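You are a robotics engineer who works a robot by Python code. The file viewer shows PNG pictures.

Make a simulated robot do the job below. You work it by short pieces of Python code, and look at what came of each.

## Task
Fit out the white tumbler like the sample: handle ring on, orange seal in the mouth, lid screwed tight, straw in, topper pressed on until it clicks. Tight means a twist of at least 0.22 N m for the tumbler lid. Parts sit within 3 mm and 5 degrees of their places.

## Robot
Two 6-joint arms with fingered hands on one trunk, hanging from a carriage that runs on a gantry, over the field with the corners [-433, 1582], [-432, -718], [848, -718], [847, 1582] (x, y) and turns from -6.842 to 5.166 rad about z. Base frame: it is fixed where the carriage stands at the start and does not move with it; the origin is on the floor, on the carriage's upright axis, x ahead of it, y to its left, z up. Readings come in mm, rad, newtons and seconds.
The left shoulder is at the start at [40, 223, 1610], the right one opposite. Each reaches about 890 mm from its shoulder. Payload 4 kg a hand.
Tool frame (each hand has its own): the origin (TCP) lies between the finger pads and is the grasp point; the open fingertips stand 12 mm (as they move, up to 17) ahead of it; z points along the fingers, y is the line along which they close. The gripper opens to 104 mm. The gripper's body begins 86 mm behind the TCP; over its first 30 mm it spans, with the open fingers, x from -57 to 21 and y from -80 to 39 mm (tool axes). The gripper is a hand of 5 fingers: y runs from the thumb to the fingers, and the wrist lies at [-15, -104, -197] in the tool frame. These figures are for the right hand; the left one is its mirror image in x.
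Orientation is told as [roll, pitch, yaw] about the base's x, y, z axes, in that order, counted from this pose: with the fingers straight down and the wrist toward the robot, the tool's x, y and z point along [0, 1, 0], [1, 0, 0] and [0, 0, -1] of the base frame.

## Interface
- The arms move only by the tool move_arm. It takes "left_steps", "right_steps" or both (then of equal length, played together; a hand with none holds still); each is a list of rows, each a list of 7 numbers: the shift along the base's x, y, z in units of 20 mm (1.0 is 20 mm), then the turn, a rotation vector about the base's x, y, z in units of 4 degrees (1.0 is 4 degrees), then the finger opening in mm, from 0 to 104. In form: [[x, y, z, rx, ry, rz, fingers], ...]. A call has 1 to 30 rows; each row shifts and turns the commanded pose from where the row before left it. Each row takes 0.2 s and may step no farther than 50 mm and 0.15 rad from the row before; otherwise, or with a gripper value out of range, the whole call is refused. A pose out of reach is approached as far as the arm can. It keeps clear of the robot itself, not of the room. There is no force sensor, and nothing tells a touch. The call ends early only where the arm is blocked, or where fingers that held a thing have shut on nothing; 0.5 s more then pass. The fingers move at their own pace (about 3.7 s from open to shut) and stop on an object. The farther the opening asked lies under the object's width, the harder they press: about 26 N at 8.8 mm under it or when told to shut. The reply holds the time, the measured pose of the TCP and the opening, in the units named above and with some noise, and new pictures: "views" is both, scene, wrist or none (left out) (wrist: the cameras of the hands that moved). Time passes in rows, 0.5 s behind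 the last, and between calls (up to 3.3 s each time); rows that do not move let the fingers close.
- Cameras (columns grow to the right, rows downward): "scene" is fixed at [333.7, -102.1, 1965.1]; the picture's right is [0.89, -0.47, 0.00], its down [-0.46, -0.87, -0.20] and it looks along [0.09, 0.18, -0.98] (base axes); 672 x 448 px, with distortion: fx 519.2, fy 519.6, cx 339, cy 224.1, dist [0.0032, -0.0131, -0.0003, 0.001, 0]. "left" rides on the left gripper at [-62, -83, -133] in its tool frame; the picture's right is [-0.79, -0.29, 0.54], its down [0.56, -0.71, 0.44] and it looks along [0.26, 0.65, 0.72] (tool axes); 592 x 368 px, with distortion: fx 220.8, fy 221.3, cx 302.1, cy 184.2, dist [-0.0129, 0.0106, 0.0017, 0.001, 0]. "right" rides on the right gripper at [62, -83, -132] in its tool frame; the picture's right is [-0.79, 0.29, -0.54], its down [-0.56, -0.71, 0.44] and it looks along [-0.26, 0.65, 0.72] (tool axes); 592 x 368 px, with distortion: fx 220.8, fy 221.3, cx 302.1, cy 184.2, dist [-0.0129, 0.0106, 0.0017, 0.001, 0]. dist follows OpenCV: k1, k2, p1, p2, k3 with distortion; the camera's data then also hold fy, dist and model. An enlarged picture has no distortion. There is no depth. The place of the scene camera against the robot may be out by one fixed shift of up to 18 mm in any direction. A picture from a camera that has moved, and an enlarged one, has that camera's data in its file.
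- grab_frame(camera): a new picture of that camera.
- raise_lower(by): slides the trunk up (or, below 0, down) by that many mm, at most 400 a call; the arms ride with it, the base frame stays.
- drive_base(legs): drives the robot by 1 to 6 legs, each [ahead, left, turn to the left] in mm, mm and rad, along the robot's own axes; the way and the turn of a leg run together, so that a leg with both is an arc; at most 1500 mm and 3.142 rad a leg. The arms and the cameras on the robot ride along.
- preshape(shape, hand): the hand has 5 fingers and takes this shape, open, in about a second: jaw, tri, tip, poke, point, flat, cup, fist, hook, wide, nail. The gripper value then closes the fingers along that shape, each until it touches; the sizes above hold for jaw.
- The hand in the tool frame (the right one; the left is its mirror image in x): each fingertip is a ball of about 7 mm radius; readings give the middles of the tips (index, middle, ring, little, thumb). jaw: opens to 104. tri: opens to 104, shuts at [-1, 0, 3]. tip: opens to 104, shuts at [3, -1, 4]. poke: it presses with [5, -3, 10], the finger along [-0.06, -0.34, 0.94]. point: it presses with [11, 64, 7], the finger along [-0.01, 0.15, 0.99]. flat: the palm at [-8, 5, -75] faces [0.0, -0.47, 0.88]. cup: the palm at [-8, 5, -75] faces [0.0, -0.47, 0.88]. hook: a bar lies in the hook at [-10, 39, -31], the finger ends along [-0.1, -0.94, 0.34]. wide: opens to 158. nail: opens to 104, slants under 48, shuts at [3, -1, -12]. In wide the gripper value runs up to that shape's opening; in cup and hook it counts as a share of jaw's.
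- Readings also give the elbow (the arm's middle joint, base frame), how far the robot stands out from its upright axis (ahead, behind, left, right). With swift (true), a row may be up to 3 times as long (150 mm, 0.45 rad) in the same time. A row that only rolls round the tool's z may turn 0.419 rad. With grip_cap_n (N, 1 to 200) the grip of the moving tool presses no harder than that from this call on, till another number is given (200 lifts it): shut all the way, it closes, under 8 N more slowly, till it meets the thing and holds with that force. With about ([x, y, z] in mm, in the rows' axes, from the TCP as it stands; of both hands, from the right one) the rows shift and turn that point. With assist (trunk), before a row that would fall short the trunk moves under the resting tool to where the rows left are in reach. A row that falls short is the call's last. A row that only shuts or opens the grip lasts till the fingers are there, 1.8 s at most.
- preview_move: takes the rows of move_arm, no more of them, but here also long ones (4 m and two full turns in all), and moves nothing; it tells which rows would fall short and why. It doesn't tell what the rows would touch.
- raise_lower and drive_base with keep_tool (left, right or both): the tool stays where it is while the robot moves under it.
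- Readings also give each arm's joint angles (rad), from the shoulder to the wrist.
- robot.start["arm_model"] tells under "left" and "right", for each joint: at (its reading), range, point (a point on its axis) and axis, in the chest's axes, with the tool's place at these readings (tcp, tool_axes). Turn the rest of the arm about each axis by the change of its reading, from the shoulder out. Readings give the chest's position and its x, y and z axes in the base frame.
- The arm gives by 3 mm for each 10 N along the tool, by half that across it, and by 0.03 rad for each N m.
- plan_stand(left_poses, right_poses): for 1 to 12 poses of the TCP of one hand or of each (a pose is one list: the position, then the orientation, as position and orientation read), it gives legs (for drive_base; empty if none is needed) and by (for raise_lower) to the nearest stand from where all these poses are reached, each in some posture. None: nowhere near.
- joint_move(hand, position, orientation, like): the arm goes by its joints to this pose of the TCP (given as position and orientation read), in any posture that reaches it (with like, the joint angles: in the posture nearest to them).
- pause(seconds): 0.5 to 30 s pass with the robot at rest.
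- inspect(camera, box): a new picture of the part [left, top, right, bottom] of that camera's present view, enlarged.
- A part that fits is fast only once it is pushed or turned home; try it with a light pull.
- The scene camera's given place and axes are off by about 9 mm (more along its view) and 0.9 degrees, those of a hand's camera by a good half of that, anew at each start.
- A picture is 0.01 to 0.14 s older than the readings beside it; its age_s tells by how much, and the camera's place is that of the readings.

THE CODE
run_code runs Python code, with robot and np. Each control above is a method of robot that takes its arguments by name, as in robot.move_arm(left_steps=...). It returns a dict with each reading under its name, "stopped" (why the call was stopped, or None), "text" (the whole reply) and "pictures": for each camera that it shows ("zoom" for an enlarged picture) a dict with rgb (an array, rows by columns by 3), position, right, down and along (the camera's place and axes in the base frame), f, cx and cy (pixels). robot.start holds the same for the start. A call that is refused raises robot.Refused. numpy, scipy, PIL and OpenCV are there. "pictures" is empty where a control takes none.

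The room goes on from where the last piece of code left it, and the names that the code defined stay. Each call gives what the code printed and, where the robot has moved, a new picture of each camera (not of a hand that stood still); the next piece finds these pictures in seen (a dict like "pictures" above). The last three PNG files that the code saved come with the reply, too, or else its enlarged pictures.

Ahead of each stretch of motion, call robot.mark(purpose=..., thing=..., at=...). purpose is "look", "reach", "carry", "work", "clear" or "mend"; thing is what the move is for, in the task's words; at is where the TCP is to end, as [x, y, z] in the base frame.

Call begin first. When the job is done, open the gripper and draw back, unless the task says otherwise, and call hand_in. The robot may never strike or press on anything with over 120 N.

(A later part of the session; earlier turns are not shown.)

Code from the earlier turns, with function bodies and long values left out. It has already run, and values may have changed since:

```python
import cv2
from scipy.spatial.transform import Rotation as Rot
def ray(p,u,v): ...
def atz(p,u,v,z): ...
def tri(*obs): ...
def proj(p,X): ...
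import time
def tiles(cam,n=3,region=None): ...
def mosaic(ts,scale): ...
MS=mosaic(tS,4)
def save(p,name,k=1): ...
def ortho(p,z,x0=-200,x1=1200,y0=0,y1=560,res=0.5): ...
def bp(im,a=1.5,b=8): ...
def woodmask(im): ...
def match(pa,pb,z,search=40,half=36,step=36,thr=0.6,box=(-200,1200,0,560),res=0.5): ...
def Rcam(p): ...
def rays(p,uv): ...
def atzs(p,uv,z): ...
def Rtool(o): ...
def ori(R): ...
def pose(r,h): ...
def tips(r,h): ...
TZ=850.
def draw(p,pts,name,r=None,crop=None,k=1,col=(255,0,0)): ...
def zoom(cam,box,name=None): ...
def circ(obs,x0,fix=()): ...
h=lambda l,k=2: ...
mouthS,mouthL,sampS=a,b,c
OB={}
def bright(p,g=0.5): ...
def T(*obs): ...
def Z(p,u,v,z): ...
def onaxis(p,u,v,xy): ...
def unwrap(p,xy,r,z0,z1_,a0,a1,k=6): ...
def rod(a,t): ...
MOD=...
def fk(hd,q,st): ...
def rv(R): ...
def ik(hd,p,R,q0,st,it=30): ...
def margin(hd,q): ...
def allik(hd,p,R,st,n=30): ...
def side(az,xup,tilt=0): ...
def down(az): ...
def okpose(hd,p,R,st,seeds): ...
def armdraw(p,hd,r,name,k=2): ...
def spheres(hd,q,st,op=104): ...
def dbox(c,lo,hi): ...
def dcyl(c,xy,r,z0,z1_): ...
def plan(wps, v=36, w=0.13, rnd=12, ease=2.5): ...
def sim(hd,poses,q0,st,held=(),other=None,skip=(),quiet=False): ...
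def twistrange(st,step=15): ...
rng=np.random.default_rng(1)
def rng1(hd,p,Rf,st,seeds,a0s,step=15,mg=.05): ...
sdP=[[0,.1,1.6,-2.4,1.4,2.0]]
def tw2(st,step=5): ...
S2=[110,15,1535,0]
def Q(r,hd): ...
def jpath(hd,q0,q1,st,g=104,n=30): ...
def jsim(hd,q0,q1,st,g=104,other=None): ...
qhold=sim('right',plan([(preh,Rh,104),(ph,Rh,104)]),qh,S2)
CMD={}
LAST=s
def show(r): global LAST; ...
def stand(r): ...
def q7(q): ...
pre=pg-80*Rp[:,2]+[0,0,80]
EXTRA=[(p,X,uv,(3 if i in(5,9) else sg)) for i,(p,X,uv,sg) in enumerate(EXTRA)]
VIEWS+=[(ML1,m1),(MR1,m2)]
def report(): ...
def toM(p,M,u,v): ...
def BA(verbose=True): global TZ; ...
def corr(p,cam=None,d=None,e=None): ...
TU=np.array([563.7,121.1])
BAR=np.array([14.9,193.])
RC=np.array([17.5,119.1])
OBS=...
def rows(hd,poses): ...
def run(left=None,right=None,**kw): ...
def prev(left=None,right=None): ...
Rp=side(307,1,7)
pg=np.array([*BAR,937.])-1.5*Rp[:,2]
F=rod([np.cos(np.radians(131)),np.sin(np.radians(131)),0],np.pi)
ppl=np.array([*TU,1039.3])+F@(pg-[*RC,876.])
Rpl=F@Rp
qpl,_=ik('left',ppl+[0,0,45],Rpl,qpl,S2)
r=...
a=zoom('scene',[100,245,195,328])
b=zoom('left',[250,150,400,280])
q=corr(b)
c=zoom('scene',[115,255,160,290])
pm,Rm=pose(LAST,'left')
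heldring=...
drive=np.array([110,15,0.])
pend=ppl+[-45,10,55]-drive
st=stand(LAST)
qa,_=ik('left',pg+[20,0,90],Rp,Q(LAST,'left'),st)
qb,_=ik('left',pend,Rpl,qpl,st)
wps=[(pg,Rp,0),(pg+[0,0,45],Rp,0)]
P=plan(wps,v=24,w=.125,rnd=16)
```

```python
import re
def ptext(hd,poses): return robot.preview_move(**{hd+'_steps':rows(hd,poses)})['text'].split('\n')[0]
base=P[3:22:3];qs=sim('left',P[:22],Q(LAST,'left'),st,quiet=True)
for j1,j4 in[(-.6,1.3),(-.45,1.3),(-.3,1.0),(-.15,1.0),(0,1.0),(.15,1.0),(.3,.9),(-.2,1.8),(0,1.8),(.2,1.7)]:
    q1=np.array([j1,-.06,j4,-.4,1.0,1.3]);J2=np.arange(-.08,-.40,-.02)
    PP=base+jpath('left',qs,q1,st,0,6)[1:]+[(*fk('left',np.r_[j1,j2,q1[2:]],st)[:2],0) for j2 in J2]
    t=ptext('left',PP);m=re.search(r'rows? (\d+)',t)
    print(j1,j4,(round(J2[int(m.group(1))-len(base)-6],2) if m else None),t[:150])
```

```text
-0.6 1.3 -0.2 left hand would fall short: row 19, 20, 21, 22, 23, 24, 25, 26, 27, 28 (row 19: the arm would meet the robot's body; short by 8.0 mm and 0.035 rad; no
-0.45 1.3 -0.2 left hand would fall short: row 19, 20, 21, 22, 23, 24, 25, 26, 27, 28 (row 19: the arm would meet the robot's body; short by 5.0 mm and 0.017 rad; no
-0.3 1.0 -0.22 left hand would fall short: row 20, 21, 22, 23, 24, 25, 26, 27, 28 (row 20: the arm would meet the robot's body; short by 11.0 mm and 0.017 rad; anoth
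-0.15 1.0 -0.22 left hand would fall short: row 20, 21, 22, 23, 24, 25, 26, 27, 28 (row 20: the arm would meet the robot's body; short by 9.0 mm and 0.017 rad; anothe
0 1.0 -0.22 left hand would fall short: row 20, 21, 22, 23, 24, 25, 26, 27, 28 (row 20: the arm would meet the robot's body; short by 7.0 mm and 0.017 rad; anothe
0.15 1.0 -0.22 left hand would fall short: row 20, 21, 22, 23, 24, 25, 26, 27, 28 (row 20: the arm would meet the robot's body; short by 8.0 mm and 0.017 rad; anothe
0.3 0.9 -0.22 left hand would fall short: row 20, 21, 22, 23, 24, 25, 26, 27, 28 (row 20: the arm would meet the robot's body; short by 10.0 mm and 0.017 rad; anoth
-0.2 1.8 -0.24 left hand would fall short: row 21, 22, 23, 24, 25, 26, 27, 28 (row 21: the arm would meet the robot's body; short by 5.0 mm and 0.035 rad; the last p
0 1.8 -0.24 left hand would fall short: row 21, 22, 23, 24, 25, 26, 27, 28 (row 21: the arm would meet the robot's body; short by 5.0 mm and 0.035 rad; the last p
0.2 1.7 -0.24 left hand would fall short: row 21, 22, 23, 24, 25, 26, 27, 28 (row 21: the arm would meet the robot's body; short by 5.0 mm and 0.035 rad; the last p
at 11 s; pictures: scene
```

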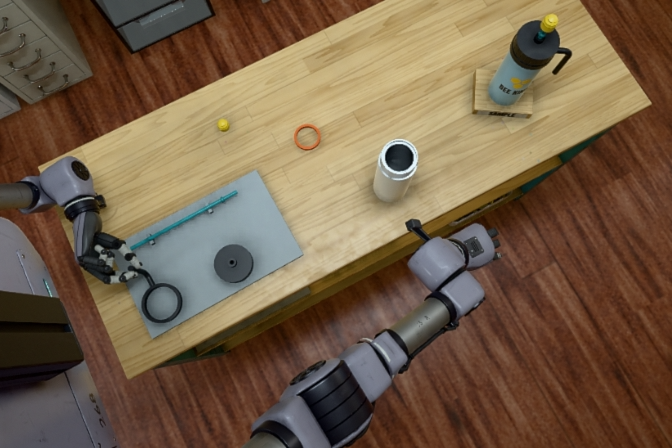

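```python
for hd in MOD: MOD[hd]['rg'][1,0]=-.195
sdH=[[.3,0,1,1.5,-.8,-.3]];sdH2=[[.4,-.1,.6,-1.6,1.2,2.4]];sdR=[[-.23,-.18,.9,-.23,.98,1.6]]
tasks={
'ringplace':[('left',ppl+[0,0,42],Rpl,sdR)],
'ringplace2':[('left',ppl,Rpl,sdR)],
'hold':[('right',[*TU,990],side(a,1,t),sd) for sd in(sdH,sdH2) for t in(10,25) for a in(110,125)],
'seal':[('left',[457,308,872],down(a),sdP) for a in(-70,-50)],
'mouth':[('left',[*TU,1130],down(a),sdP) for a in(-70,)],
'lid':[('left',[188,123,885],down(a),sdP) for a in(-90,-60)],
'straw':[('left',[246,260,884],down(a),sdP) for a in(-88,)],
'ins':[('left',[*TU,1330],side(a,1),[[-.06,.6,1.8,-1.24,1.08,-.5]]) for a in(-55,-40,-25)],
'topper':[('left',[302,420,875],down(a),sdP) for a in(-90,-60)]}
def tw2(st,step=5): return rng1('left',[*TU,1060],down,st,sdP,[-80],step=step,mg=.025)
res=[];t0=time.time()
while time.time()-t0<120:
    st=[int(rng.uniform(0,280)),int(rng.uniform(-150,150)),int(rng.uniform(1470,1600)),round(rng.uniform(-.3,.4),2)]
    d={}
    for k,v in tasks.items():
        d[k]=[round(float(okpose(a,b,c,st,e)[0]),2) for a,b,c,e in v]
        if max(d[k])<.02: break
    else:
        tw=tw2(st);res.append((round(min(min(max(x) for x in d.values()),(tw[0]-tw[1])/1800),3),st,tw,d))
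res.sort(key=lambda r:-r[0]);print(len(res))
for r_ in res[:16]: print(r_)
```

```text
416
(0.061, [89, -124, 1494, 0.37], (-20, -130, 1), {'ringplace': [0.12], 'ringplace2': [0.12], 'hold': [0.03, 0.09, -0.08, 0.0, 0.02, 0.04, 0.03, 0.08], 'seal': [-9.0, 0.41], 'mouth': [0.17], 'lid': [0.51, 0.57], 'straw': [0.46], 'ins': [-0.0, 0.27, 0.33], 'topper': [-9.0, 0.37]})
(0.061, [86, -97, 1529, 0.31], (-20, -130, 1), {'ringplace': [0.1], 'ringplace2': [0.1], 'hold': [0.06, -9.0, -0.04, 0.03, 0.02, -9.0, 0.03, 0.08], 'seal': [-9.0, 0.36], 'mouth': [0.18], 'lid': [0.46, 0.48], 'straw': [0.57], 'ins': [0.05, 0.33, 0.34], 'topper': [-9.0, 0.35]})
(0.061, [73, -101, 1484, 0.3], (-20, -130, 1), {'ringplace': [0.1], 'ringplace2': [0.1], 'hold': [0.02, 0.08, -0.08, -0.0, 0.02, -9.0, 0.03, 0.08], 'seal': [0.35, 0.53], 'mouth': [0.19], 'lid': [0.51, 0.55], 'straw': [0.51], 'ins': [0.06, 0.34, 0.36], 'topper': [0.35, 0.5]})
(0.06, [74, -141, 1478, 0.36], (-15, -125, 1), {'ringplace': [0.15], 'ringplace2': [0.14], 'hold': [-0.0, 0.06, -0.11, -0.02, -0.0, -9.0, 0.0, 0.06], 'seal': [-9.0, 0.37], 'mouth': [0.18], 'lid': [0.48, 0.62], 'straw': [0.43], 'ins': [-0.02, 0.26, 0.37], 'topper': [-9.0, 0.32]})
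(0.06, [99, -83, 1538, 0.27], (-20, -130, 1), {'ringplace': [0.09], 'ringplace2': [0.1], 'hold': [0.05, -9.0, -0.05, 0.01, 0.01, -9.0, 0.02, 0.06], 'seal': [0.23, 0.44], 'mouth': [0.21], 'lid': [0.45, 0.46], 'straw': [0.64], 'ins': [0.09, 0.37, 0.38], 'topper': [0.22, 0.42]})
(0.058, [109, -118, 1511, 0.37], (-20, -125, 1), {'ringplace': [0.12], 'ringplace2': [0.12], 'hold': [0.03, 0.09, -0.08, 0.0, 0.01, 0.07, 0.02, 0.08], 'seal': [0.14, 0.43], 'mouth': [0.17], 'lid': [0.52, 0.55], 'straw': [0.51], 'ins': [-0.0, 0.28, 0.35], 'topper': [-9.0, 0.36]})
(0.058, [105, -72, 1531, 0.31], (-25, -130, 1), {'ringplace': [0.06], 'ringplace2': [0.07], 'hold': [0.08, 0.04, -0.02, 0.05, 0.05, -9.0, 0.05, 0.11], 'seal': [0.32, 0.49], 'mouth': [0.14], 'lid': [0.42, 0.44], 'straw': [0.6], 'ins': [0.07, 0.3, 0.3], 'topper': [0.33, 0.48]})
(0.058, [91, -67, 1552, 0.27], (-25, -130, 1), {'ringplace': [0.07], 'ringplace2': [0.08], 'hold': [0.1, -9.0, -0.0, 0.06, -9.0, -9.0, 0.04, -9.0], 'seal': [-9.0, 0.38], 'mouth': [0.17], 'lid': [0.4, 0.4], 'straw': [0.61], 'ins': [0.1, 0.32, 0.32], 'topper': [0.16, 0.4]})
(0.058, [94, -69, 1539, 0.26], (-25, -130, 1), {'ringplace': [0.07], 'ringplace2': [0.08], 'hold': [0.07, -9.0, -0.03, 0.03, 0.03, -9.0, 0.03, 0.08], 'seal': [0.28, 0.46], 'mouth': [0.18], 'lid': [0.42, 0.43], 'straw': [0.64], 'ins': [0.11, 0.35, 0.35], 'topper': [0.3, 0.46]})
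(0.058, [141, -82, 1558, 0.29], (-20, -125, 1), {'ringplace': [0.11], 'ringplace2': [0.11], 'hold': [0.05, -9.0, -0.06, 0.0, 0.01, -9.0, 0.0, 0.06], 'seal': [0.3, 0.46], 'mouth': [0.21], 'lid': [0.46, 0.46], 'straw': [0.66], 'ins': [0.08, 0.38, 0.4], 'topper': [0.2, 0.38]})
(0.058, [76, -106, 1482, 0.35], (-25, -130, 1), {'ringplace': [0.08], 'ringplace2': [0.09], 'hold': [0.04, 0.1, -0.06, 0.02, 0.04, 0.1, 0.05, 0.1], 'seal': [0.27, 0.49], 'mouth': [0.14], 'lid': [0.49, 0.54], 'straw': [0.46], 'ins': [0.03, 0.29, 0.31], 'topper': [0.29, 0.48]})
(0.058, [53, -84, 1486, 0.26], (-25, -130, 1), {'ringplace': [0.07], 'ringplace2': [0.08], 'hold': [0.04, -9.0, -0.06, 0.01, 0.03, -9.0, 0.04, 0.08], 'seal': [0.34, 0.52], 'mouth': [0.19], 'lid': [0.46, 0.5], 'straw': [0.53], 'ins': [0.09, 0.35, 0.35], 'topper': [0.39, 0.53]})
(0.058, [106, -111, 1533, 0.35], (-20, -125, 1), {'ringplace': [0.12], 'ringplace2': [0.12], 'hold': [0.05, -9.0, -0.05, 0.02, 0.01, -9.0, 0.01, 0.07], 'seal': [-9.0, 0.33], 'mouth': [0.18], 'lid': [0.49, 0.51], 'straw': [0.56], 'ins': [0.01, 0.29, 0.35], 'topper': [-9.0, 0.27]})
(0.058, [119, -108, 1553, 0.35], (-20, -125, 1), {'ringplace': [0.12], 'ringplace2': [0.12], 'hold': [0.06, -9.0, -0.04, 0.02, 0.01, -9.0, 0.01, 0.07], 'seal': [-9.0, 0.25], 'mouth': [0.18], 'lid': [0.47, 0.49], 'straw': [0.6], 'ins': [0.01, 0.29, 0.35], 'topper': [-9.0, 0.13]})
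(0.058, [96, -119, 1527, 0.36], (-20, -125, 1), {'ringplace': [0.12], 'ringplace2': [0.12], 'hold': [0.05, -9.0, -0.05, 0.02, 0.01, -9.0, 0.02, 0.07], 'seal': [-9.0, 0.27], 'mouth': [0.17], 'lid': [0.49, 0.52], 'straw': [0.53], 'ins': [-0.0, 0.28, 0.34], 'topper': [-9.0, 0.2]})
(0.058, [121, -70, 1541, 0.26], (-20, -125, 1), {'ringplace': [0.08], 'ringplace2': [0.09], 'hold': [0.05, -9.0, -0.06, 0.0, 0.02, -9.0, 0.02, 0.07], 'seal': [0.4, 0.53], 'mouth': [0.2], 'lid': [0.44, 0.45], 'straw': [0.66], 'ins': [0.12, 0.38, 0.39], 'topper': [0.37, 0.49]})
at 11 s; pictures: none, as the robot has not moved
```

```python
S2=[115,-68,1536,.28];S1=stand(LAST)
Rh=side(115,1,8);ph=np.array([*TU,992.]);preh=ph-100*side(115,1,0)[:,2]+[0,0,10]
qh,_=ik('right',preh,Rh,[.3,-.2,.8,1.35,-1,-.5],S2);print(preh,qh,tw2(S2))
qhold=sim('right',plan([(preh,Rh,104),(ph,Rh,104)]),qh,S2)
jsim('right',Q(LAST,'right'),qh,S1)
qb,_=ik('left',ppl+[-45,10,55],Rpl,sdR[0],S2);pend,Rend=fk('left',qb,S1)[:2];print(qb,pend)
wps=[(pg,Rp,0),(pg+[0,0,45],Rp,0)]
for t in np.linspace(0,1,7)[1:]:
    wps.append(((pg+[0,0,45])*(1-t)+pend*t+[0,0,36*np.sin(np.pi*t**.7)],fk('left',qa+(qb-qa)*t,S1)[1],0))
P=plan(wps,v=26,w=.135,rnd=16)
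sim('left',P[3:],Q(LAST,'left'),S1,held=heldring);print(len(P),ptext('left',P[:30]))
for t in(.25,.5,.75,1):
    st=np.array(S1)*(1-t)+np.array(S2)*t
    for hd,q in(('left',qb),('right',qh)): print(t,hd,min((round(float(f(c)-r_)),o,n) for o,f in OBS.items() for n,c,r_ in spheres(hd,q,st)))
sim('left',plan([(ppl+[-45,10,55],Rpl,12),(ppl+[0,0,42],Rpl,12),(ppl,Rpl,40)]),qb,S2,other=spheres('right',qhold,S2,74))
```

```text
[ 605.96   30.47 1002.  ] [ 0.32  0.06  0.85  1.71 -1.11 -0.48] (-25, -125, 1)
right 5 rows; margin (0.09, 4, (0.31, -0.11, 0.82, 1.61, -1.0, -0.54)) sv 0.14 maxdq 0.05 end [ 0.31 -0.11  0.82  1.61 -1.   -0.54] 
    {'tumbler': (15.1, 'mtip', 4)}
{'table': (73.8, 'itip', 0), 'tumbler': (72.0, 'cam', 0)}
[[619.0, -66.0, 907.0], [659.0, -84.0, 925.0], [677.0, -84.0, 954.0], [668.0, -71.0, 983.0], [631.0, -52.0, 1003.0], [572.0, -38.0, 1008.0], [500.0, -40.0, 1002.0]]
[-0.32 -0.09  1.16 -0.59  0.89  1.99] [ 376.02  114.41 1033.42]
left 25 rows; margin (0.1, 24, (-0.32, -0.09, 1.16, -0.59, 0.89, 1.99)) sv 0.33 maxdq 0.42 end [-0.32 -0.09  1.16 -0.59  0.89  1.99] 
    {'lid': (34.5, 'wrist2', 24)}
28 every row is in reach
0.25 left (33, 'lid', 'wrist2')
0.25 right (83, 'tumbler', 'itip')
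0.5 left (31, 'lid', 'wrist2')
0.5 right (70, 'tumbler', 'itip')
0.75 left (30, 'lid', 'wrist2')
0.75 right (65, 'tumbler', 'itip')
1 left (32, 'lid', 'wrist2')
1 right (68, 'tumbler', 'itip')
left 4 rows; margin (0.07, 1, (-0.2, -0.12, 1.01, -0.58, 0.91, 1.95)) sv 0.21 maxdq 0.2 end [-0.06 -0.12  0.69 -0.5   1.05  1.83] 
    {'table': (16.8, 'wrist2', 3), 'mat': (9.8, 'wrist2', 3), 'tumbler': (14.9, 'mtip', 3), 'lid': (8.1, 'wrist2', 3), 'straw': (21.9, 'wrist', 3), 'other': (30.9, 'mtip/ttip', 2)}
at 11 s; pictures: scene
```

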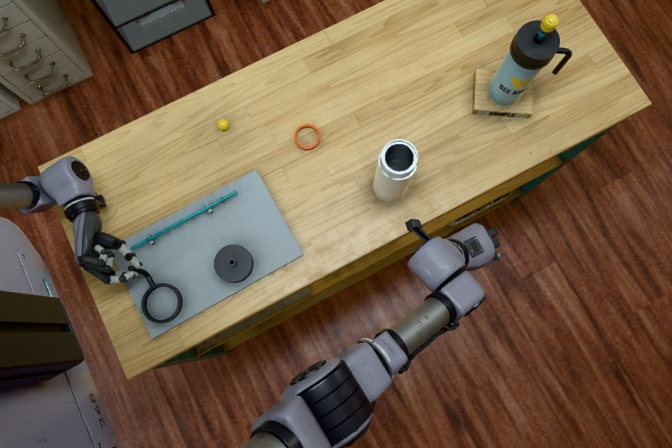

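```python
robot.mark(purpose='carry',thing='handle ring',at=ppl.tolist())
r=run(P)
```

```text
t 17.5 stopped None chest [0.3, 0.1, 1536.3] [1.4, 1.4, 0.002]
  left [375.6, 114.7, 1033.9] [-1.694, -0.001, 0.506] open 5.4 q [-0.33 -0.09  1.17 -0.59  0.89  2.  ]
  right [618.8, -67.8, 906.2] [-0.001, 0.0, -0.001] open 103.6 q [ 0.64 -0.13  0.46  2.86  0.47 -2.89]
  err left [-0.42  0.29  0.48] [-0.02 -0.08 -0.08] tips [[-6.5, 8.7, 4.0], [9.8, 8.7, 3.8], [-0.5, -10.6, 3.1]]
at 17 s; pictures: scene, left
```

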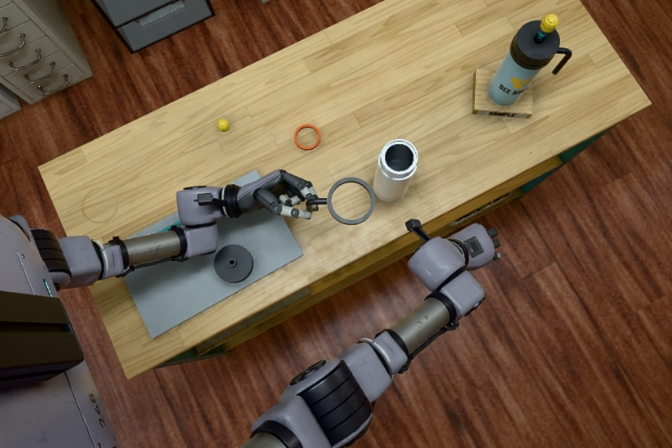

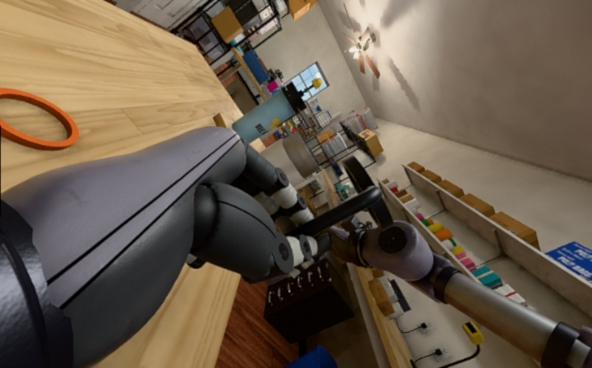

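```python
from scipy.ndimage import map_coordinates
def campic(cam):
    p=robot.grab_frame(camera=cam)['pictures'][cam];p['cam']=cam;return p
def zoomat(cam,X,rad,name=None):
    p=corr(campic(cam));X=np.array(X,float)
    D=np.random.default_rng(0).normal(size=(200,3));D/=np.linalg.norm(D,axis=1)[:,None]
    uv=proj(p,X+rad*D);H,W=p['rgb'].shape[:2]
    lo=np.maximum(uv.min(0),0);hi=np.minimum(uv.max(0),[W,H])
    return zoom(cam,[*lo,*hi],name)
def frame(n):
    n=n/np.linalg.norm(n);a=np.array([1.,0,0]) if abs(n[0])<.8 else np.array([0,1.,0]);a=a-n*(a@n);a/=np.linalg.norm(a);return np.c_[a,np.cross(n,a),n]
def contour(model,c,R,p,occ=()):
    # model: solids (rin,rout,h0,h1); returns visible edge points and tangents in the object frame
    o=R.T@(p['position']-c);pts=[];tg=[]
    for ri,ro,h0,h1 in model:
        for r_ in (ri,ro):
            if r_<=0: continue
            t=np.linspace(0,2*np.pi,int(max(24,r_*2.5)),endpoint=False)
            for hh in(h0,h1):
                pts.append(np.c_[r_*np.cos(t),r_*np.sin(t),np.full(len(t),hh)]);tg.append(np.c_[-np.sin(t),np.cos(t),0*t])
        d=np.hypot(*o[:2])
        if d>ro and h1-h0>5:
            for sg in(1,-1):
                a=np.arctan2(o[1],o[0])+sg*np.arccos(ro/d);hh=np.arange(h0+1.5,h1-1,2.5)
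                pts.append(np.c_[np.full(len(hh),ro*np.cos(a)),np.full(len(hh),ro*np.sin(a)),hh]);tg.append(np.tile([0,0,1.],(len(hh),1)))
    pts=np.vstack(pts);tg=np.vstack(tg);Wp=c+pts@R.T
    d=p['position']-Wp;d/=np.linalg.norm(d,axis=1)[:,None]
    S=Wp[:,None]+d[:,None]*np.r_[np.arange(.3,6,.3),np.arange(6,110,1.5)][None,:,None];vis=np.ones(len(pts),bool)
    for m_,c_,R_ in [(model,c,R)]+list(occ):
        L=(S-c_)@R_;rr=np.hypot(L[...,0],L[...,1])
        for ri,ro,h0,h1 in m_: vis&=~((rr>ri+.08-(ri<=0))&(rr<ro-.08)&(L[...,2]>h0+.08)&(L[...,2]<h1-.08)).any(1)
    return pts[vis],tg[vis]
def handmask(Wp,p,r):
    ok=np.ones(len(Wp),bool);d=p['position']-Wp;L=np.linalg.norm(d,axis=1);d/=L[:,None]
    for hd in('left','right'):
        pp,RR=pose(r,hd);sx=1 if hd=='right' else -1;T_=np.array(r[hd+'_fingertips']);S=[]
        for i,t in enumerate(T_):
            if i==4: ch=[t,(t+[0,-62,-55])/2+[0,-3,4],np.array([0,-58,-60.]),np.array([0,-50,-95.])];rr=[8.5,11,16,18]
            elif t[2]>-30: ch=[t,np.array([t[0]*1.2,t[1]*.6+25,-22]),np.array([(12-20*i)*sx,t[1]*.4+32,-45]),np.array([(12-20*i)*sx,22,-80])];rr=[8.5,10,11,13]
            else: ch=[t,np.array([t[0],-4,-42]),np.array([t[0],26,-42]),np.array([t[0],22,-80])];rr=[8.5,10,11,13]
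            for k in range(3):
                for u in np.linspace(0,1,5): S.append((ch[k]*(1-u)+ch[k+1]*u,rr[k]*(1-u)+rr[k+1]*u))
        S+=[(np.array([-15*sx,-15,-100.]),38),(np.array([-15*sx,-50,-128.]),38),(np.array([-15*sx,-75,-158.]),38),(np.array([-15*sx,-104,-197.]),48)]
        for c_,r_ in S:
            v=pp+RR@c_-Wp;t=(v*d).sum(1);ok&=~((np.linalg.norm(v-np.clip(t,0,L)[:,None]*d,axis=1)<r_))
    return ok
def fit(model,c,n,pics,occ=(),wins=(3,2,1,.6,.6),tilt=True,prior=None,name=None,g=.6,sel=None,k=1.3,r=None):
    c=np.array(c,float);R=frame(np.array(n,float));ps=[corr(p) for p in pics];c00=c.copy();r=r or LAST
    ims=[cv2.GaussianBlur(np.sqrt(p['rgb'].astype(np.float32)),(0,0),1.0) for p in pics]
    for win in wins:
        M=[]
        for ip,(p,im) in enumerate(zip(ps,ims)):
            pts,tg=contour(model,c,R,p,occ);Wp=c+pts@R.T;ok=handmask(Wp,p,r)
            if sel is not None: ok&=sel(pts,ip)
            uv=proj(p,Wp);ok&=(uv>3).all(1)&(uv<np.array(im.shape[1::-1])-4).all(1)
            pts,tg,Wp,uv=pts[ok],tg[ok],Wp[ok],uv[ok]
            t2=proj(p,Wp+.1*tg@R.T)-uv;nn=np.c_[-t2[:,1],t2[:,0]];nn/=np.linalg.norm(nn,axis=1)[:,None]+1e-12
            sc=p['f']/((c-p['position'])@p['along']);w=max(2.5,win*sc);ts=np.arange(-w-.5,w+.51,.25)
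            XY=uv[:,None]+nn[:,None]*ts[None,:,None]
            pr=np.stack([map_coordinates(im[...,j],[XY[...,1],XY[...,0]],order=1,mode='nearest') for j in range(3)],-1)
            gr=np.linalg.norm(pr[:,4:]-pr[:,:-4],axis=2);tt=ts[2:-2]
            j=(gr*np.exp(-.5*(tt/w)**2)).argmax(1);good=(gr[np.arange(len(j)),j]>.15)&(j>0)&(j<len(tt)-1)
            M.append((pts[good],(uv+nn*tt[j][:,None])[good],nn[good],sc))
        def f(x):
            R2=Rot.from_rotvec(R[:,:2]@x[3:5]/50).as_matrix()@R
            return np.concatenate([((proj(p,c+x[:3]+m[0]@R2.T)-m[1])*m[2]).sum(1)/m[3] for p,m in zip(ps,M)]+[x*1e-3,x[3:5]*(0 if tilt else 1e3)]+([] if prior is None else [(c+x[:3]-c00)*prior]))
        x=np.zeros(5);nd=sum(len(m[0]) for m in M)
        for it in range(8):
            r0=f(x);ww=np.ones(len(r0));ww[:nd]=1/np.sqrt(1+(r0[:nd]/(win*max(.25,1-it*.2)))**2)
            J=np.c_[tuple((f(x+e*1e-3)-r0)/1e-3 for e in np.eye(5))]
            x-=np.linalg.lstsq(J*ww[:,None],r0*ww,rcond=None)[0]
        res=f(x)[:nd];c=c+x[:3];R=Rot.from_rotvec(R[:,:2]@x[3:5]/50).as_matrix()@R
    print('fit',c,'tilt deg',np.degrees(R[:2,2]) if abs(R[2,2])>.8 else R[:,2]*100,'n',[len(m[0]) for m in M],'med',round(float(np.median(np.abs(res))),2))
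    if name: overlay([(model,c,R)],pics,name,occ,g,k)
    return c,R[:,2]
def overlay(objs,pics,name,occ=(),g=.6,k=1.3):
    out=[]
    for p0 in pics:
        p=corr(p0);im=cv2.resize(bright(p0,g),None,fx=k,fy=k,interpolation=cv2.INTER_CUBIC)
        for io,(model,c,R) in enumerate(objs):
            pts,_=contour(model,c,R,p,list(occ)+[o for j,o in enumerate(objs) if j!=io])
            for u,v in (proj(p,c+pts@R.T)+.5)*k-.5:
                if abs(u)<5e3 and abs(v)<5e3: cv2.circle(im,(int(u*16),int(v*16)),18,[(255,0,0),(0,255,0),(0,0,255)][io%3],-1,cv2.LINE_AA,4)
        out.append(im)
    Hh=max(o.shape[0] for o in out);Ww=max(o.shape[1] for o in out)
    out=[np.pad(o,((0,Hh-o.shape[0]),(0,Ww-o.shape[1]),(0,0))) for o in out]
    if len(out)>2:
        out+=[out[0]*0]*(len(out)%2);save(np.vstack([np.hstack(out[i:i+2]) for i in range(0,len(out),2)]),name)
    else: save(np.hstack(out),name)
RING=[(34.9,41.5,-6,6)];SEAL=[(24.5,29.7,-3,3)]
TUMB=[(30.8,33.5,-6,0),(26.9,33.5,-28,-6),(0,36.8,-195,-28)]
p1,Rm1=pose(LAST,'left');c0=p1+Rm1@Rm.T@(np.array([*RC,876])-pm);print(c0)
a=zoomat('scene',c0,60);b=zoomat('left',c0,55)
cr,nr=fit(RING,c0,[0,0,1],[a,b],wins=(6,5,4,3,2,1,.6,.6),name='z1.png')
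ML2=mosaic(tiles('left',3,(0,0,300,368)),3)
m3=match(corr(MS),corr(ML2),TZ,search=20,half=28,step=20,thr=.6,box=(250,900,0,540));print(len(m3));print(m3[::15,4:])
sealL2=zoom('left',[0,75,100,165]);sealS=zoomat('scene',[457,308,866],40)
cs,_=fit(SEAL,[456,307,866],[0,0,1],[sealS,sealL2],tilt=False,name='z2.png')
```

```text
[ 441.44   80.09 1096.81]
fit [ 442.06   81.73 1092.68] tilt deg [ 1.84 -1.26] n [289, 215] med 0.13
135
[[  0.71 644.   456.     6.81   4.75]
 [  0.96 654.   416.     6.61   4.05]
 [  0.98 534.   386.     4.56   4.04]
 [  0.98 574.   356.     5.08   3.34]
 [  0.98 614.   346.     6.06   3.09]
 [  0.98 594.   336.     5.84   3.08]
 [  0.98 574.   316.     5.07   2.67]
 [  0.98 564.   296.     5.09   2.46]
 [  0.97 644.   286.     6.9    2.14]]
fit [455.44 308.79 862.84] tilt deg [0. 0.] n [202, 38] med 0.1
at 17 s; pictures: z1.png, z2.png
```

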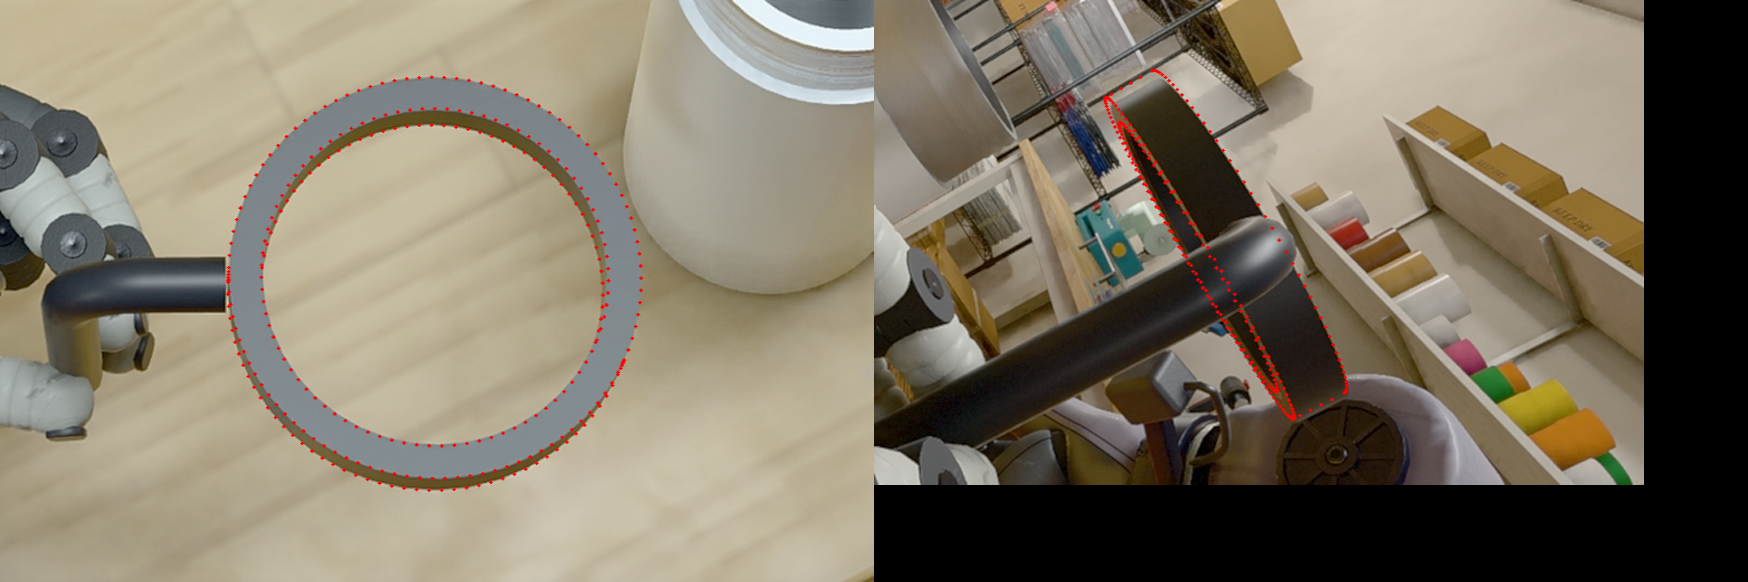

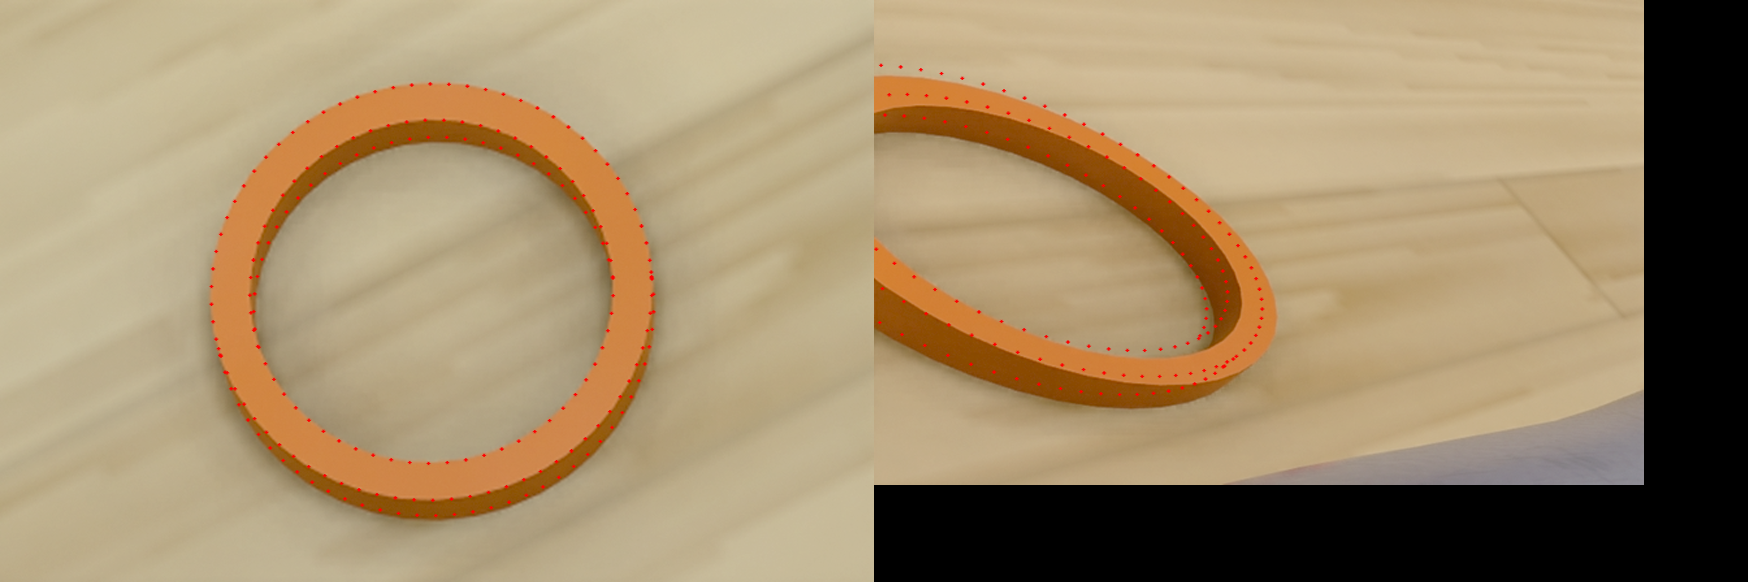

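```python
VIEWS.append((ML2,m3));BA()
SEAL=[(24.5,29.7,-3.5,3.5)]
cr,nr=fit(RING,cr,nr,[a,b]);cs,_=fit(SEAL,[456,307,866],[0,0,1],[sealS,sealL2],tilt=False,name='z2.png')
rim,_=circ(OB['rim'],[570,119,1055,35]);print(rim);TU=rim[:2].copy()
strS=zoom('scene',[125,180,245,260]);topS2=zoomat('scene',[302,420,872],22)
pr,Rr=fk('right',qh,S1)[:2]
robot.mark(purpose='reach',thing='white tumbler',at=ph.tolist())
r=robot.joint_move(hand='right',position=pr.tolist(),orientation=ori(Rr).tolist(),like=q7(qh));show(r)
th=.28;leg=rod([0,0,1],-th/2)@np.array([115,-68,0.])/(np.sin(th/2)/(th/2));print(leg)
if np.abs(Q(r,'right')-qh).max()<.1:
    r=robot.drive_base(legs=[[float(leg[0]),float(leg[1]),th]]);show(r);print(r['chest axes'],r['pictures']['scene']['position'])
```

```text
scene [-4.14  9.48 -4.11  0.23 -0.36  0.14] +- [1.61 1.47 1.31 0.07 0.08 0.05]
left [ 0.97 -4.61 -3.63 -0.38 -0.08 -0.41] +- [0.44 0.4  0.46 0.06 0.06 0.07]
right [-3.51 -5.3   8.63 -0.09  0.12  0.37] +- [0.6  0.55 0.81 0.07 0.08 0.08]
TZ 861.1475545969428 0.5664334882884929 res [0.09, 0.1, 0.12, 0.1, 0.15]
extra [[0.6, -0.6], [-0.8, -0.5], [-0.6, -0.0], [-0.0, 0.4], [0.0, 0.6], [-0.5, -1.1], [0.2, 0.9], [-0.1, -0.1], [-0.6, -0.7], [0.2, -1.0], [-0.6, -1.7], [0.2, -1.0], [-0.5, -1.2], [0.1, -0.2]]
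e [[-0.44, 0.22, 1.0, 0.03, -0.0, -0.04], [0.14, -0.58, 0.33, -0.04, 0.02, 0.02], [0.07, 0.27, -0.36, -0.05, -0.08, -0.0], [-0.18, 0.45, -0.34, 0.03, 0.0, 0.01], [0.62, -0.76, -0.77, -0.01, 0.09, 0.01]]
fit [ 442.47   80.62 1093.79] tilt deg [-0.51  0.11] n [283, 162] med 0.2
fit [455.81 306.88 865.31] tilt deg [0. 0.] n [207, 72] med 0.07
[ 564.77  120.46 1060.39   33.51]
t 20.5 stopped None chest [0.3, 0.1, 1535.8] [1.4, 1.4, 0.002]
  left [375.6, 114.9, 1034.0] [-1.692, -0.001, 0.506] open 5.3 q [-0.33 -0.09  1.17 -0.59  0.89  2.  ]
  right [498.6, -40.4, 1002.3] [1.431, -0.001, 0.153] open 103.7 q [ 0.32  0.06  0.85  1.71 -1.11 -0.47]
[104.73 -83.66   0.  ]
t 22.1 stopped None chest [110.4, -70.8, 1535.9] [111.9, -72.7, 0.27]
  left [442.8, 140.5, 1032.2] [-1.692, -0.001, 0.775] open 5.3 q [-0.33 -0.09  1.17 -0.59  0.89  2.  ]
  right [601.8, 23.8, 1002.0] [1.431, -0.002, 0.425] open 103.7 q [ 0.32  0.06  0.85  1.71 -1.11 -0.48]
[[0.9639, 0.2662, 0.0002], [-0.2662, 0.9639, -0.0001], [-0.0002, 0.0001, 1.0]] [ 333.7 -102.1 1965.1]
at 22 s; pictures: scene, right, left, z2.png
```

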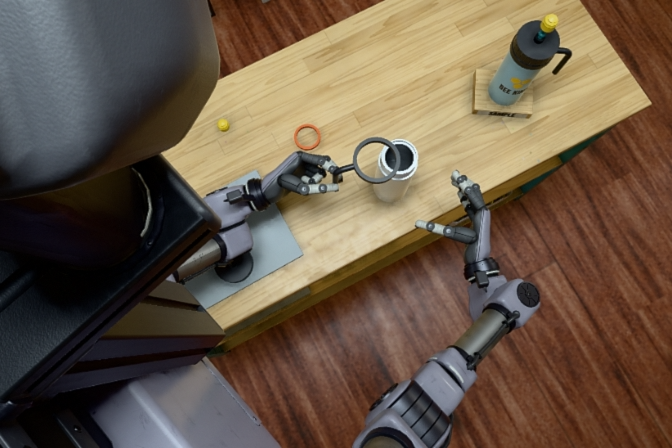

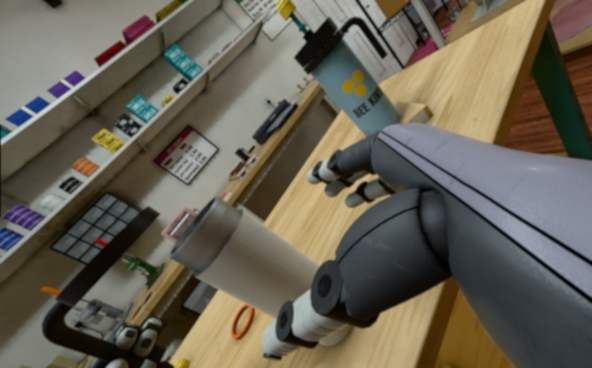

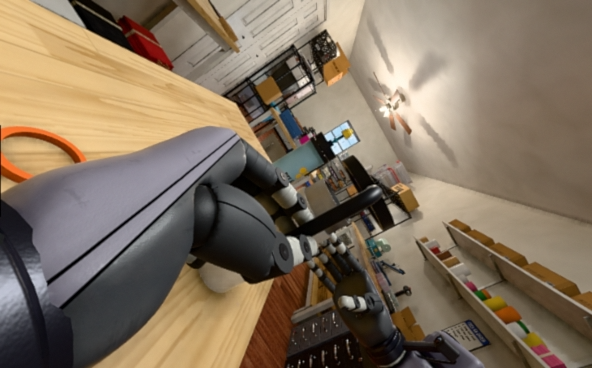

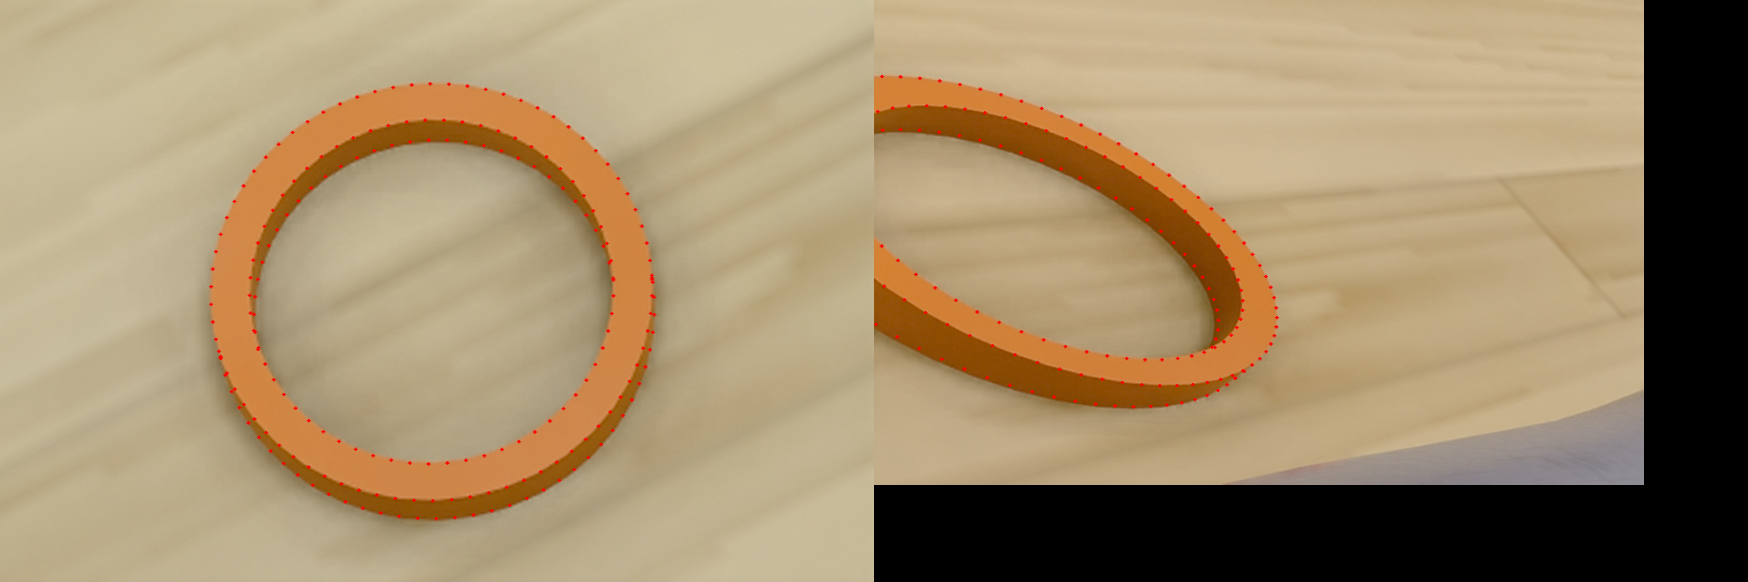

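```python
MR2=mosaic(tiles('right',3,(150,0,592,368)),3);ML3=mosaic(tiles('left',3,(0,0,300,368)),3)
m4=match(corr(MS),corr(MR2),TZ,search=24,half=24,step=14,thr=.6,box=(250,1180,0,540));m5=match(corr(MS),corr(ML3),TZ,search=24,half=28,step=20,thr=.6,box=(250,1000,0,540))
print(len(m4),len(m5));print(m4[::12,4:]);print(m5[::12,4:])
R2_=LAST
c=zoom('scene',[400,160,520,260]);draw(corr(c),tips(LAST,'right'),'z1.png',7,k=1.5);handS2=c
c=zoom('scene',[270,135,380,205]);draw(corr(c),tips(LAST,'left'),'z2.png',7,k=1.5);handS3=c
for hd in('left','right'): CMD[hd]=(*pose(LAST,hd),0 if hd=='left' else 104)
print(tips(LAST,'right').round(0));print(robot.preview_move(right_steps=[[2,0,0,0,0,0,104]])['text'])
```

```text
754 218
[[   0.81  358.    509.      3.06    1.1 ]
 [   0.83  666.    502.      2.49    2.09]
 [   0.94  386.    488.      2.93    1.5 ]
 [   0.88  407.    481.      2.21    1.76]
 [   0.86  750.    474.      2.48    3.32]
 [   0.83  743.    467.      2.08    3.12]
 [   0.84  729.    460.      1.76    2.77]
 [   0.89  708.    453.      2.28    2.82]
 [   0.87  708.    446.      2.08    3.03]
 [   0.88  358.    432.      2.47    1.74]
 [   0.88  379.    425.      1.14    1.95]
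 [   0.92  764.    425.      2.76    3.16]
 [   0.86  687.    418.      1.66    2.46]
 [   0.94  379.    411.      1.88    1.64]
 [   0.9   897.    404.      3.25    3.04]
 [   0.76  974.    397.      3.68    3.07]
 [   0.93  372.    383.      2.54    1.82]
 [   0.88  757.    383.      2.48    3.06]
 [   0.91  421.    376.      1.93    2.  ]
 [   0.84  939.    376.      4.79    3.6 ]
 [   0.9   421.    369.      1.94    2.14]
 [   0.88  372.    362.      1.96    2.09]
 [   0.81  365.    355.      1.86    1.96]
 [   0.93  715.    355.      2.3     2.86]
 [   0.83  673.    348.      1.57    2.77]
 [   0.92  400.    341.      1.75    2.14]
 [   0.84  750.    341.      2.35    2.83]
 [   0.81  694.    334.      1.94    2.81]
 [   0.88  708.    327.      1.56    2.59]
 [   0.9   715.    320.      2.54    2.72]
 [   0.9   701.    313.      1.63    2.71]
 [   0.93  694.    306.      2.11    2.66]
 [   0.96  666.    299.      1.84    2.68]
 [   0.84 1142.    299.      6.93    3.99]
 [   0.86 1135.    292.      6.89    4.01]
 [   0.79 1135.    285.      6.11    3.94]
 [   0.96  652.    264.      2.07    2.59]
 [   0.95  631.    243.      1.25    2.63]
 [   0.97  659.    229.      1.75    2.69]
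 [   0.94 1107.    187.      6.5     3.12]
 [   0.93 1121.    173.      5.9     3.17]
 [   0.91 1051.    159.      5.94    2.78]
 [   0.95 1121.    152.      6.08    2.84]
 [   0.97 1114.    131.      6.38    2.83]
 [   0.62  932.    110.     -1.06   -1.89]
 [   0.92  918.    103.      3.95    1.7 ]
 [   0.99  960.     96.      3.83    2.54]
 [   0.99  911.     89.      3.33    2.51]
 [   0.99  925.     82.      3.72    2.47]
 [   0.96 1051.     82.      4.99    2.42]
 [   0.98  974.     75.      4.11    2.37]
 [   0.98 1093.     75.      5.71    2.41]
 [   0.98 1002.     68.      4.36    2.35]
 [   0.93  883.     54.      2.65    2.3 ]
 [   0.98  911.     47.      3.53    2.26]
 [   0.95  869.     40.      2.99    2.25]
 [   0.97  953.     40.      3.35    2.25]
 [   0.97 1037.     40.      4.88    2.11]
 [   0.97 1121.     40.      5.88    2.15]
 [   0.97  918.     33.      3.27    2.19]
 [   0.96 1002.     33.      4.26    2.14]
 [   0.98 1086.     33.      5.43    2.06]
 [   0.98  918.     26.      3.45    2.26]]
[[  0.98 596.   504.     2.15   0.26]
 [  0.99 616.   494.     2.08   0.11]
 [  0.99 766.   484.     2.06  -0.4 ]
 [  0.98 726.   474.     2.09  -0.29]
 [  1.   596.   464.     1.92   0.05]
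 [  0.98 736.   464.     2.14  -0.38]
 [  0.98 636.   454.     1.95  -0.16]
 [  0.99 536.   444.     1.78   0.12]
 [  0.98 746.   434.     2.29  -0.47]
 [  0.88 636.   424.     2.12  -0.24]
 [  0.99 756.   424.     2.18  -0.57]
 [  0.98 606.   414.     1.46  -0.3 ]
 [  0.98 526.   394.     1.45  -0.  ]
 [  0.99 556.   384.     1.42  -0.13]
 [  0.97 506.   374.     1.49  -0.07]
 [  0.97 596.   364.     1.57  -0.29]
 [  0.96 596.   354.     1.62  -0.27]
 [  0.94 496.   114.     0.41  -0.  ]
 [  0.65 556.    44.    -4.12  -0.31]]
[[ 653.   52. 1012.]
 [ 655.   51.  991.]
 [ 657.   44.  972.]
 [ 663.   23.  951.]
 [ 547.    2. 1002.]]
right hand would fall short: row 1 (row 1: the arm is stretched; short by 7.0 mm and 0.0 rad; the last pose is in reach with the trunk moved by -100.0 mm; with assist the robot looks for a place from which the rows are in reach)
right fingertips at the last pose, as now bent (base frame): [[694.0, 51.0, 1013.0], [696.0, 50.0, 992.0], [699.0, 44.0, 972.0], [704.0, 23.0, 951.0], [588.0, 1.0, 1002.0]]
at 22 s; pictures: scene, z1.png, z2.png
```

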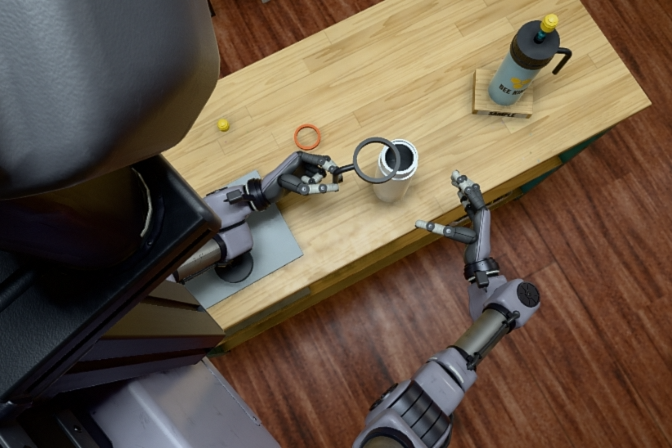

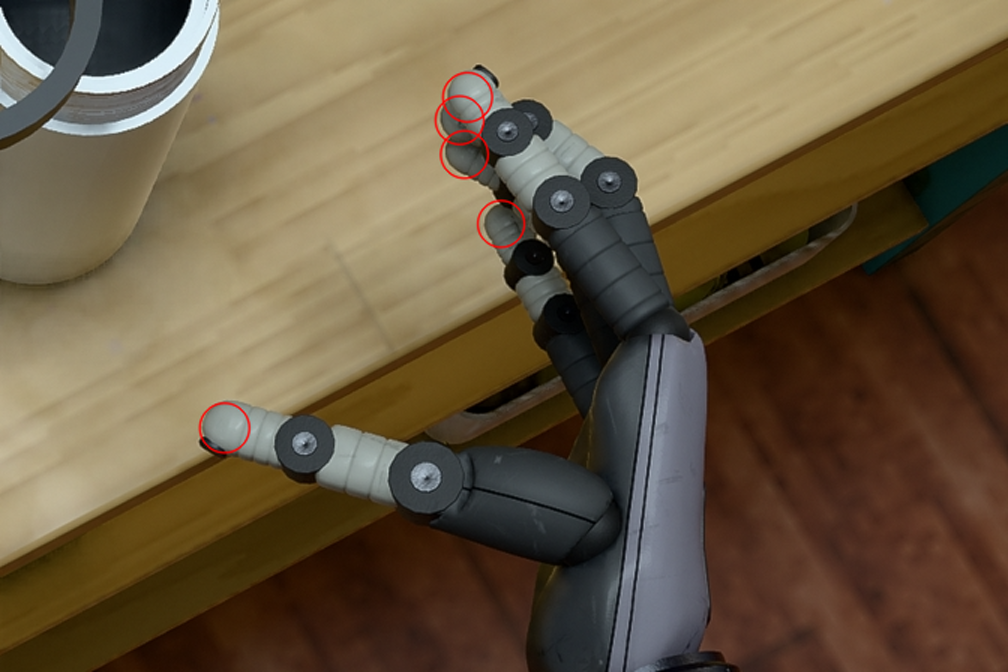

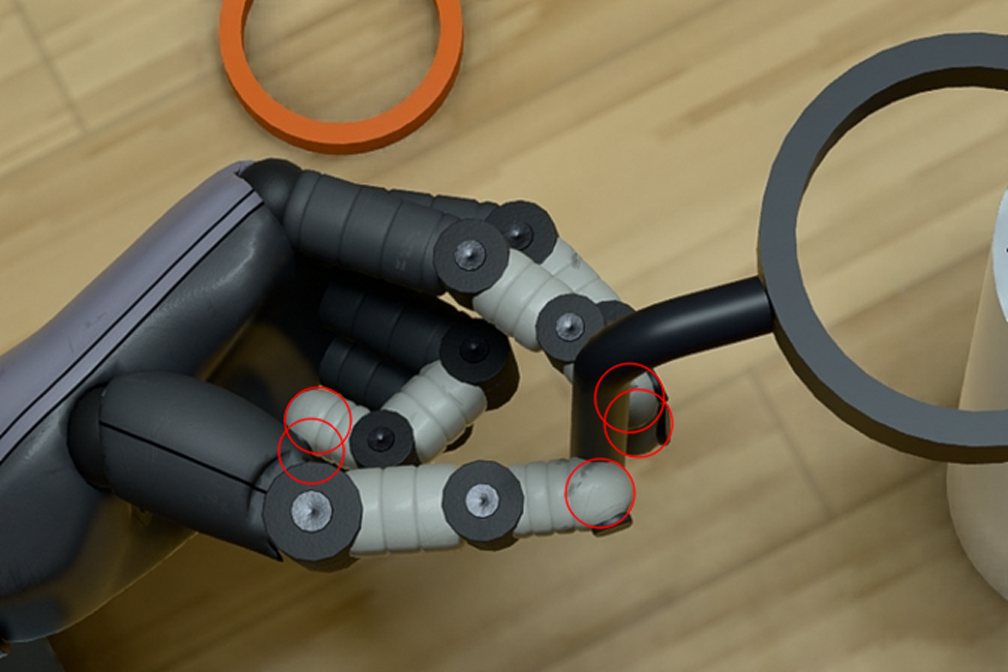

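```python
tr=tips(R2_,'right');tl=tips(R2_,'left')
EXTRA+=[(handS2,tr[4],h((227,427),1.5),1.),(handS2,tr[0],h((469,97),1.5),1.),(handS3,tl[4],h((599,494),1.5),1.),(handS3,tl[2],h((319,418),1.5),1.)]
VIEWS+=[(MR2,m4[::3]),(ML3,m5)];BA()
a=zoomat('scene',[545,122,1065],75);b=zoomat('right',[545,122,1065],80);c=zoomat('left',[545,122,1065],80)
ct,_=fit(TUMB,[*TU,1060.5],[0,0,1],[a,b,c,mouthS,mouthL],tilt=False,name='z1.png',k=1.1)
TU=ct[:2].copy();S2=stand(LAST)
ph=np.array([*TU,992.])-Rh@[0,-.6,1]
P=plan([CMD['right'],(ph,Rh,98)],v=20)
sim('right',P,Q(LAST,'right'),S2);print(ptext('right',P))
```

```text
scene [-3.74  9.42 -4.2   0.22 -0.37  0.12] +- [1.27 1.18 0.82 0.06 0.06 0.03]
left [ 0.89 -4.61 -3.41 -0.41 -0.06 -0.4 ] +- [0.37 0.35 0.4  0.05 0.05 0.06]
right [-3.93 -5.35  9.56 -0.05  0.17  0.32] +- [0.42 0.45 0.46 0.05 0.06 0.06]
TZ 860.6097021677276 0.37606617546657184 res [0.09, 0.1, 0.11, 0.11, 0.15, 0.18, 0.12]
extra [[0.5, -0.8], [-0.8, -0.6], [-0.6, -0.1], [-0.0, 0.3], [-0.0, 0.5], [-0.4, -1.1], [0.4, 1.0], [0.1, 0.1], [-0.3, -0.5], [0.2, -0.7], [-0.7, -2.1], [0.1, -1.3], [-0.6, -1.6], [0.0, -0.6], [-1.0, 0.1], [-0.7, -0.1], [-0.0, -0.4], [-0.4, 0.3]]
e [[-0.26, 0.35, 0.95, 0.03, -0.02, -0.07], [0.32, -0.46, -0.11, -0.07, -0.02, 0.05], [0.2, -0.06, -0.55, -0.01, -0.06, -0.01], [-0.06, 0.57, -0.72, 0.0, -0.03, 0.04], [0.45, -0.56, -0.96, 0.02, 0.06, -0.01], [-0.51, -0.4, 0.89, 0.07, 0.06, -0.06], [-0.14, 0.05, 0.44, -0.07, 0.04, 0.06]]
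fit [ 564.96  120.58 1060.41] tilt deg [0. 0.] n [558, 412, 271, 521, 402] med 0.17
right 7 rows; margin (0.08, 6, (0.35, -0.11, 0.74, 1.63, -1.01, -0.57)) sv 0.12 maxdq 0.03 end [ 0.35 -0.11  0.74  1.63 -1.01 -0.57] 
    {'tumbler': (11.4, 'ttip', 6)}
every row is in reach
at 22 s; pictures: scene, z1.png
```

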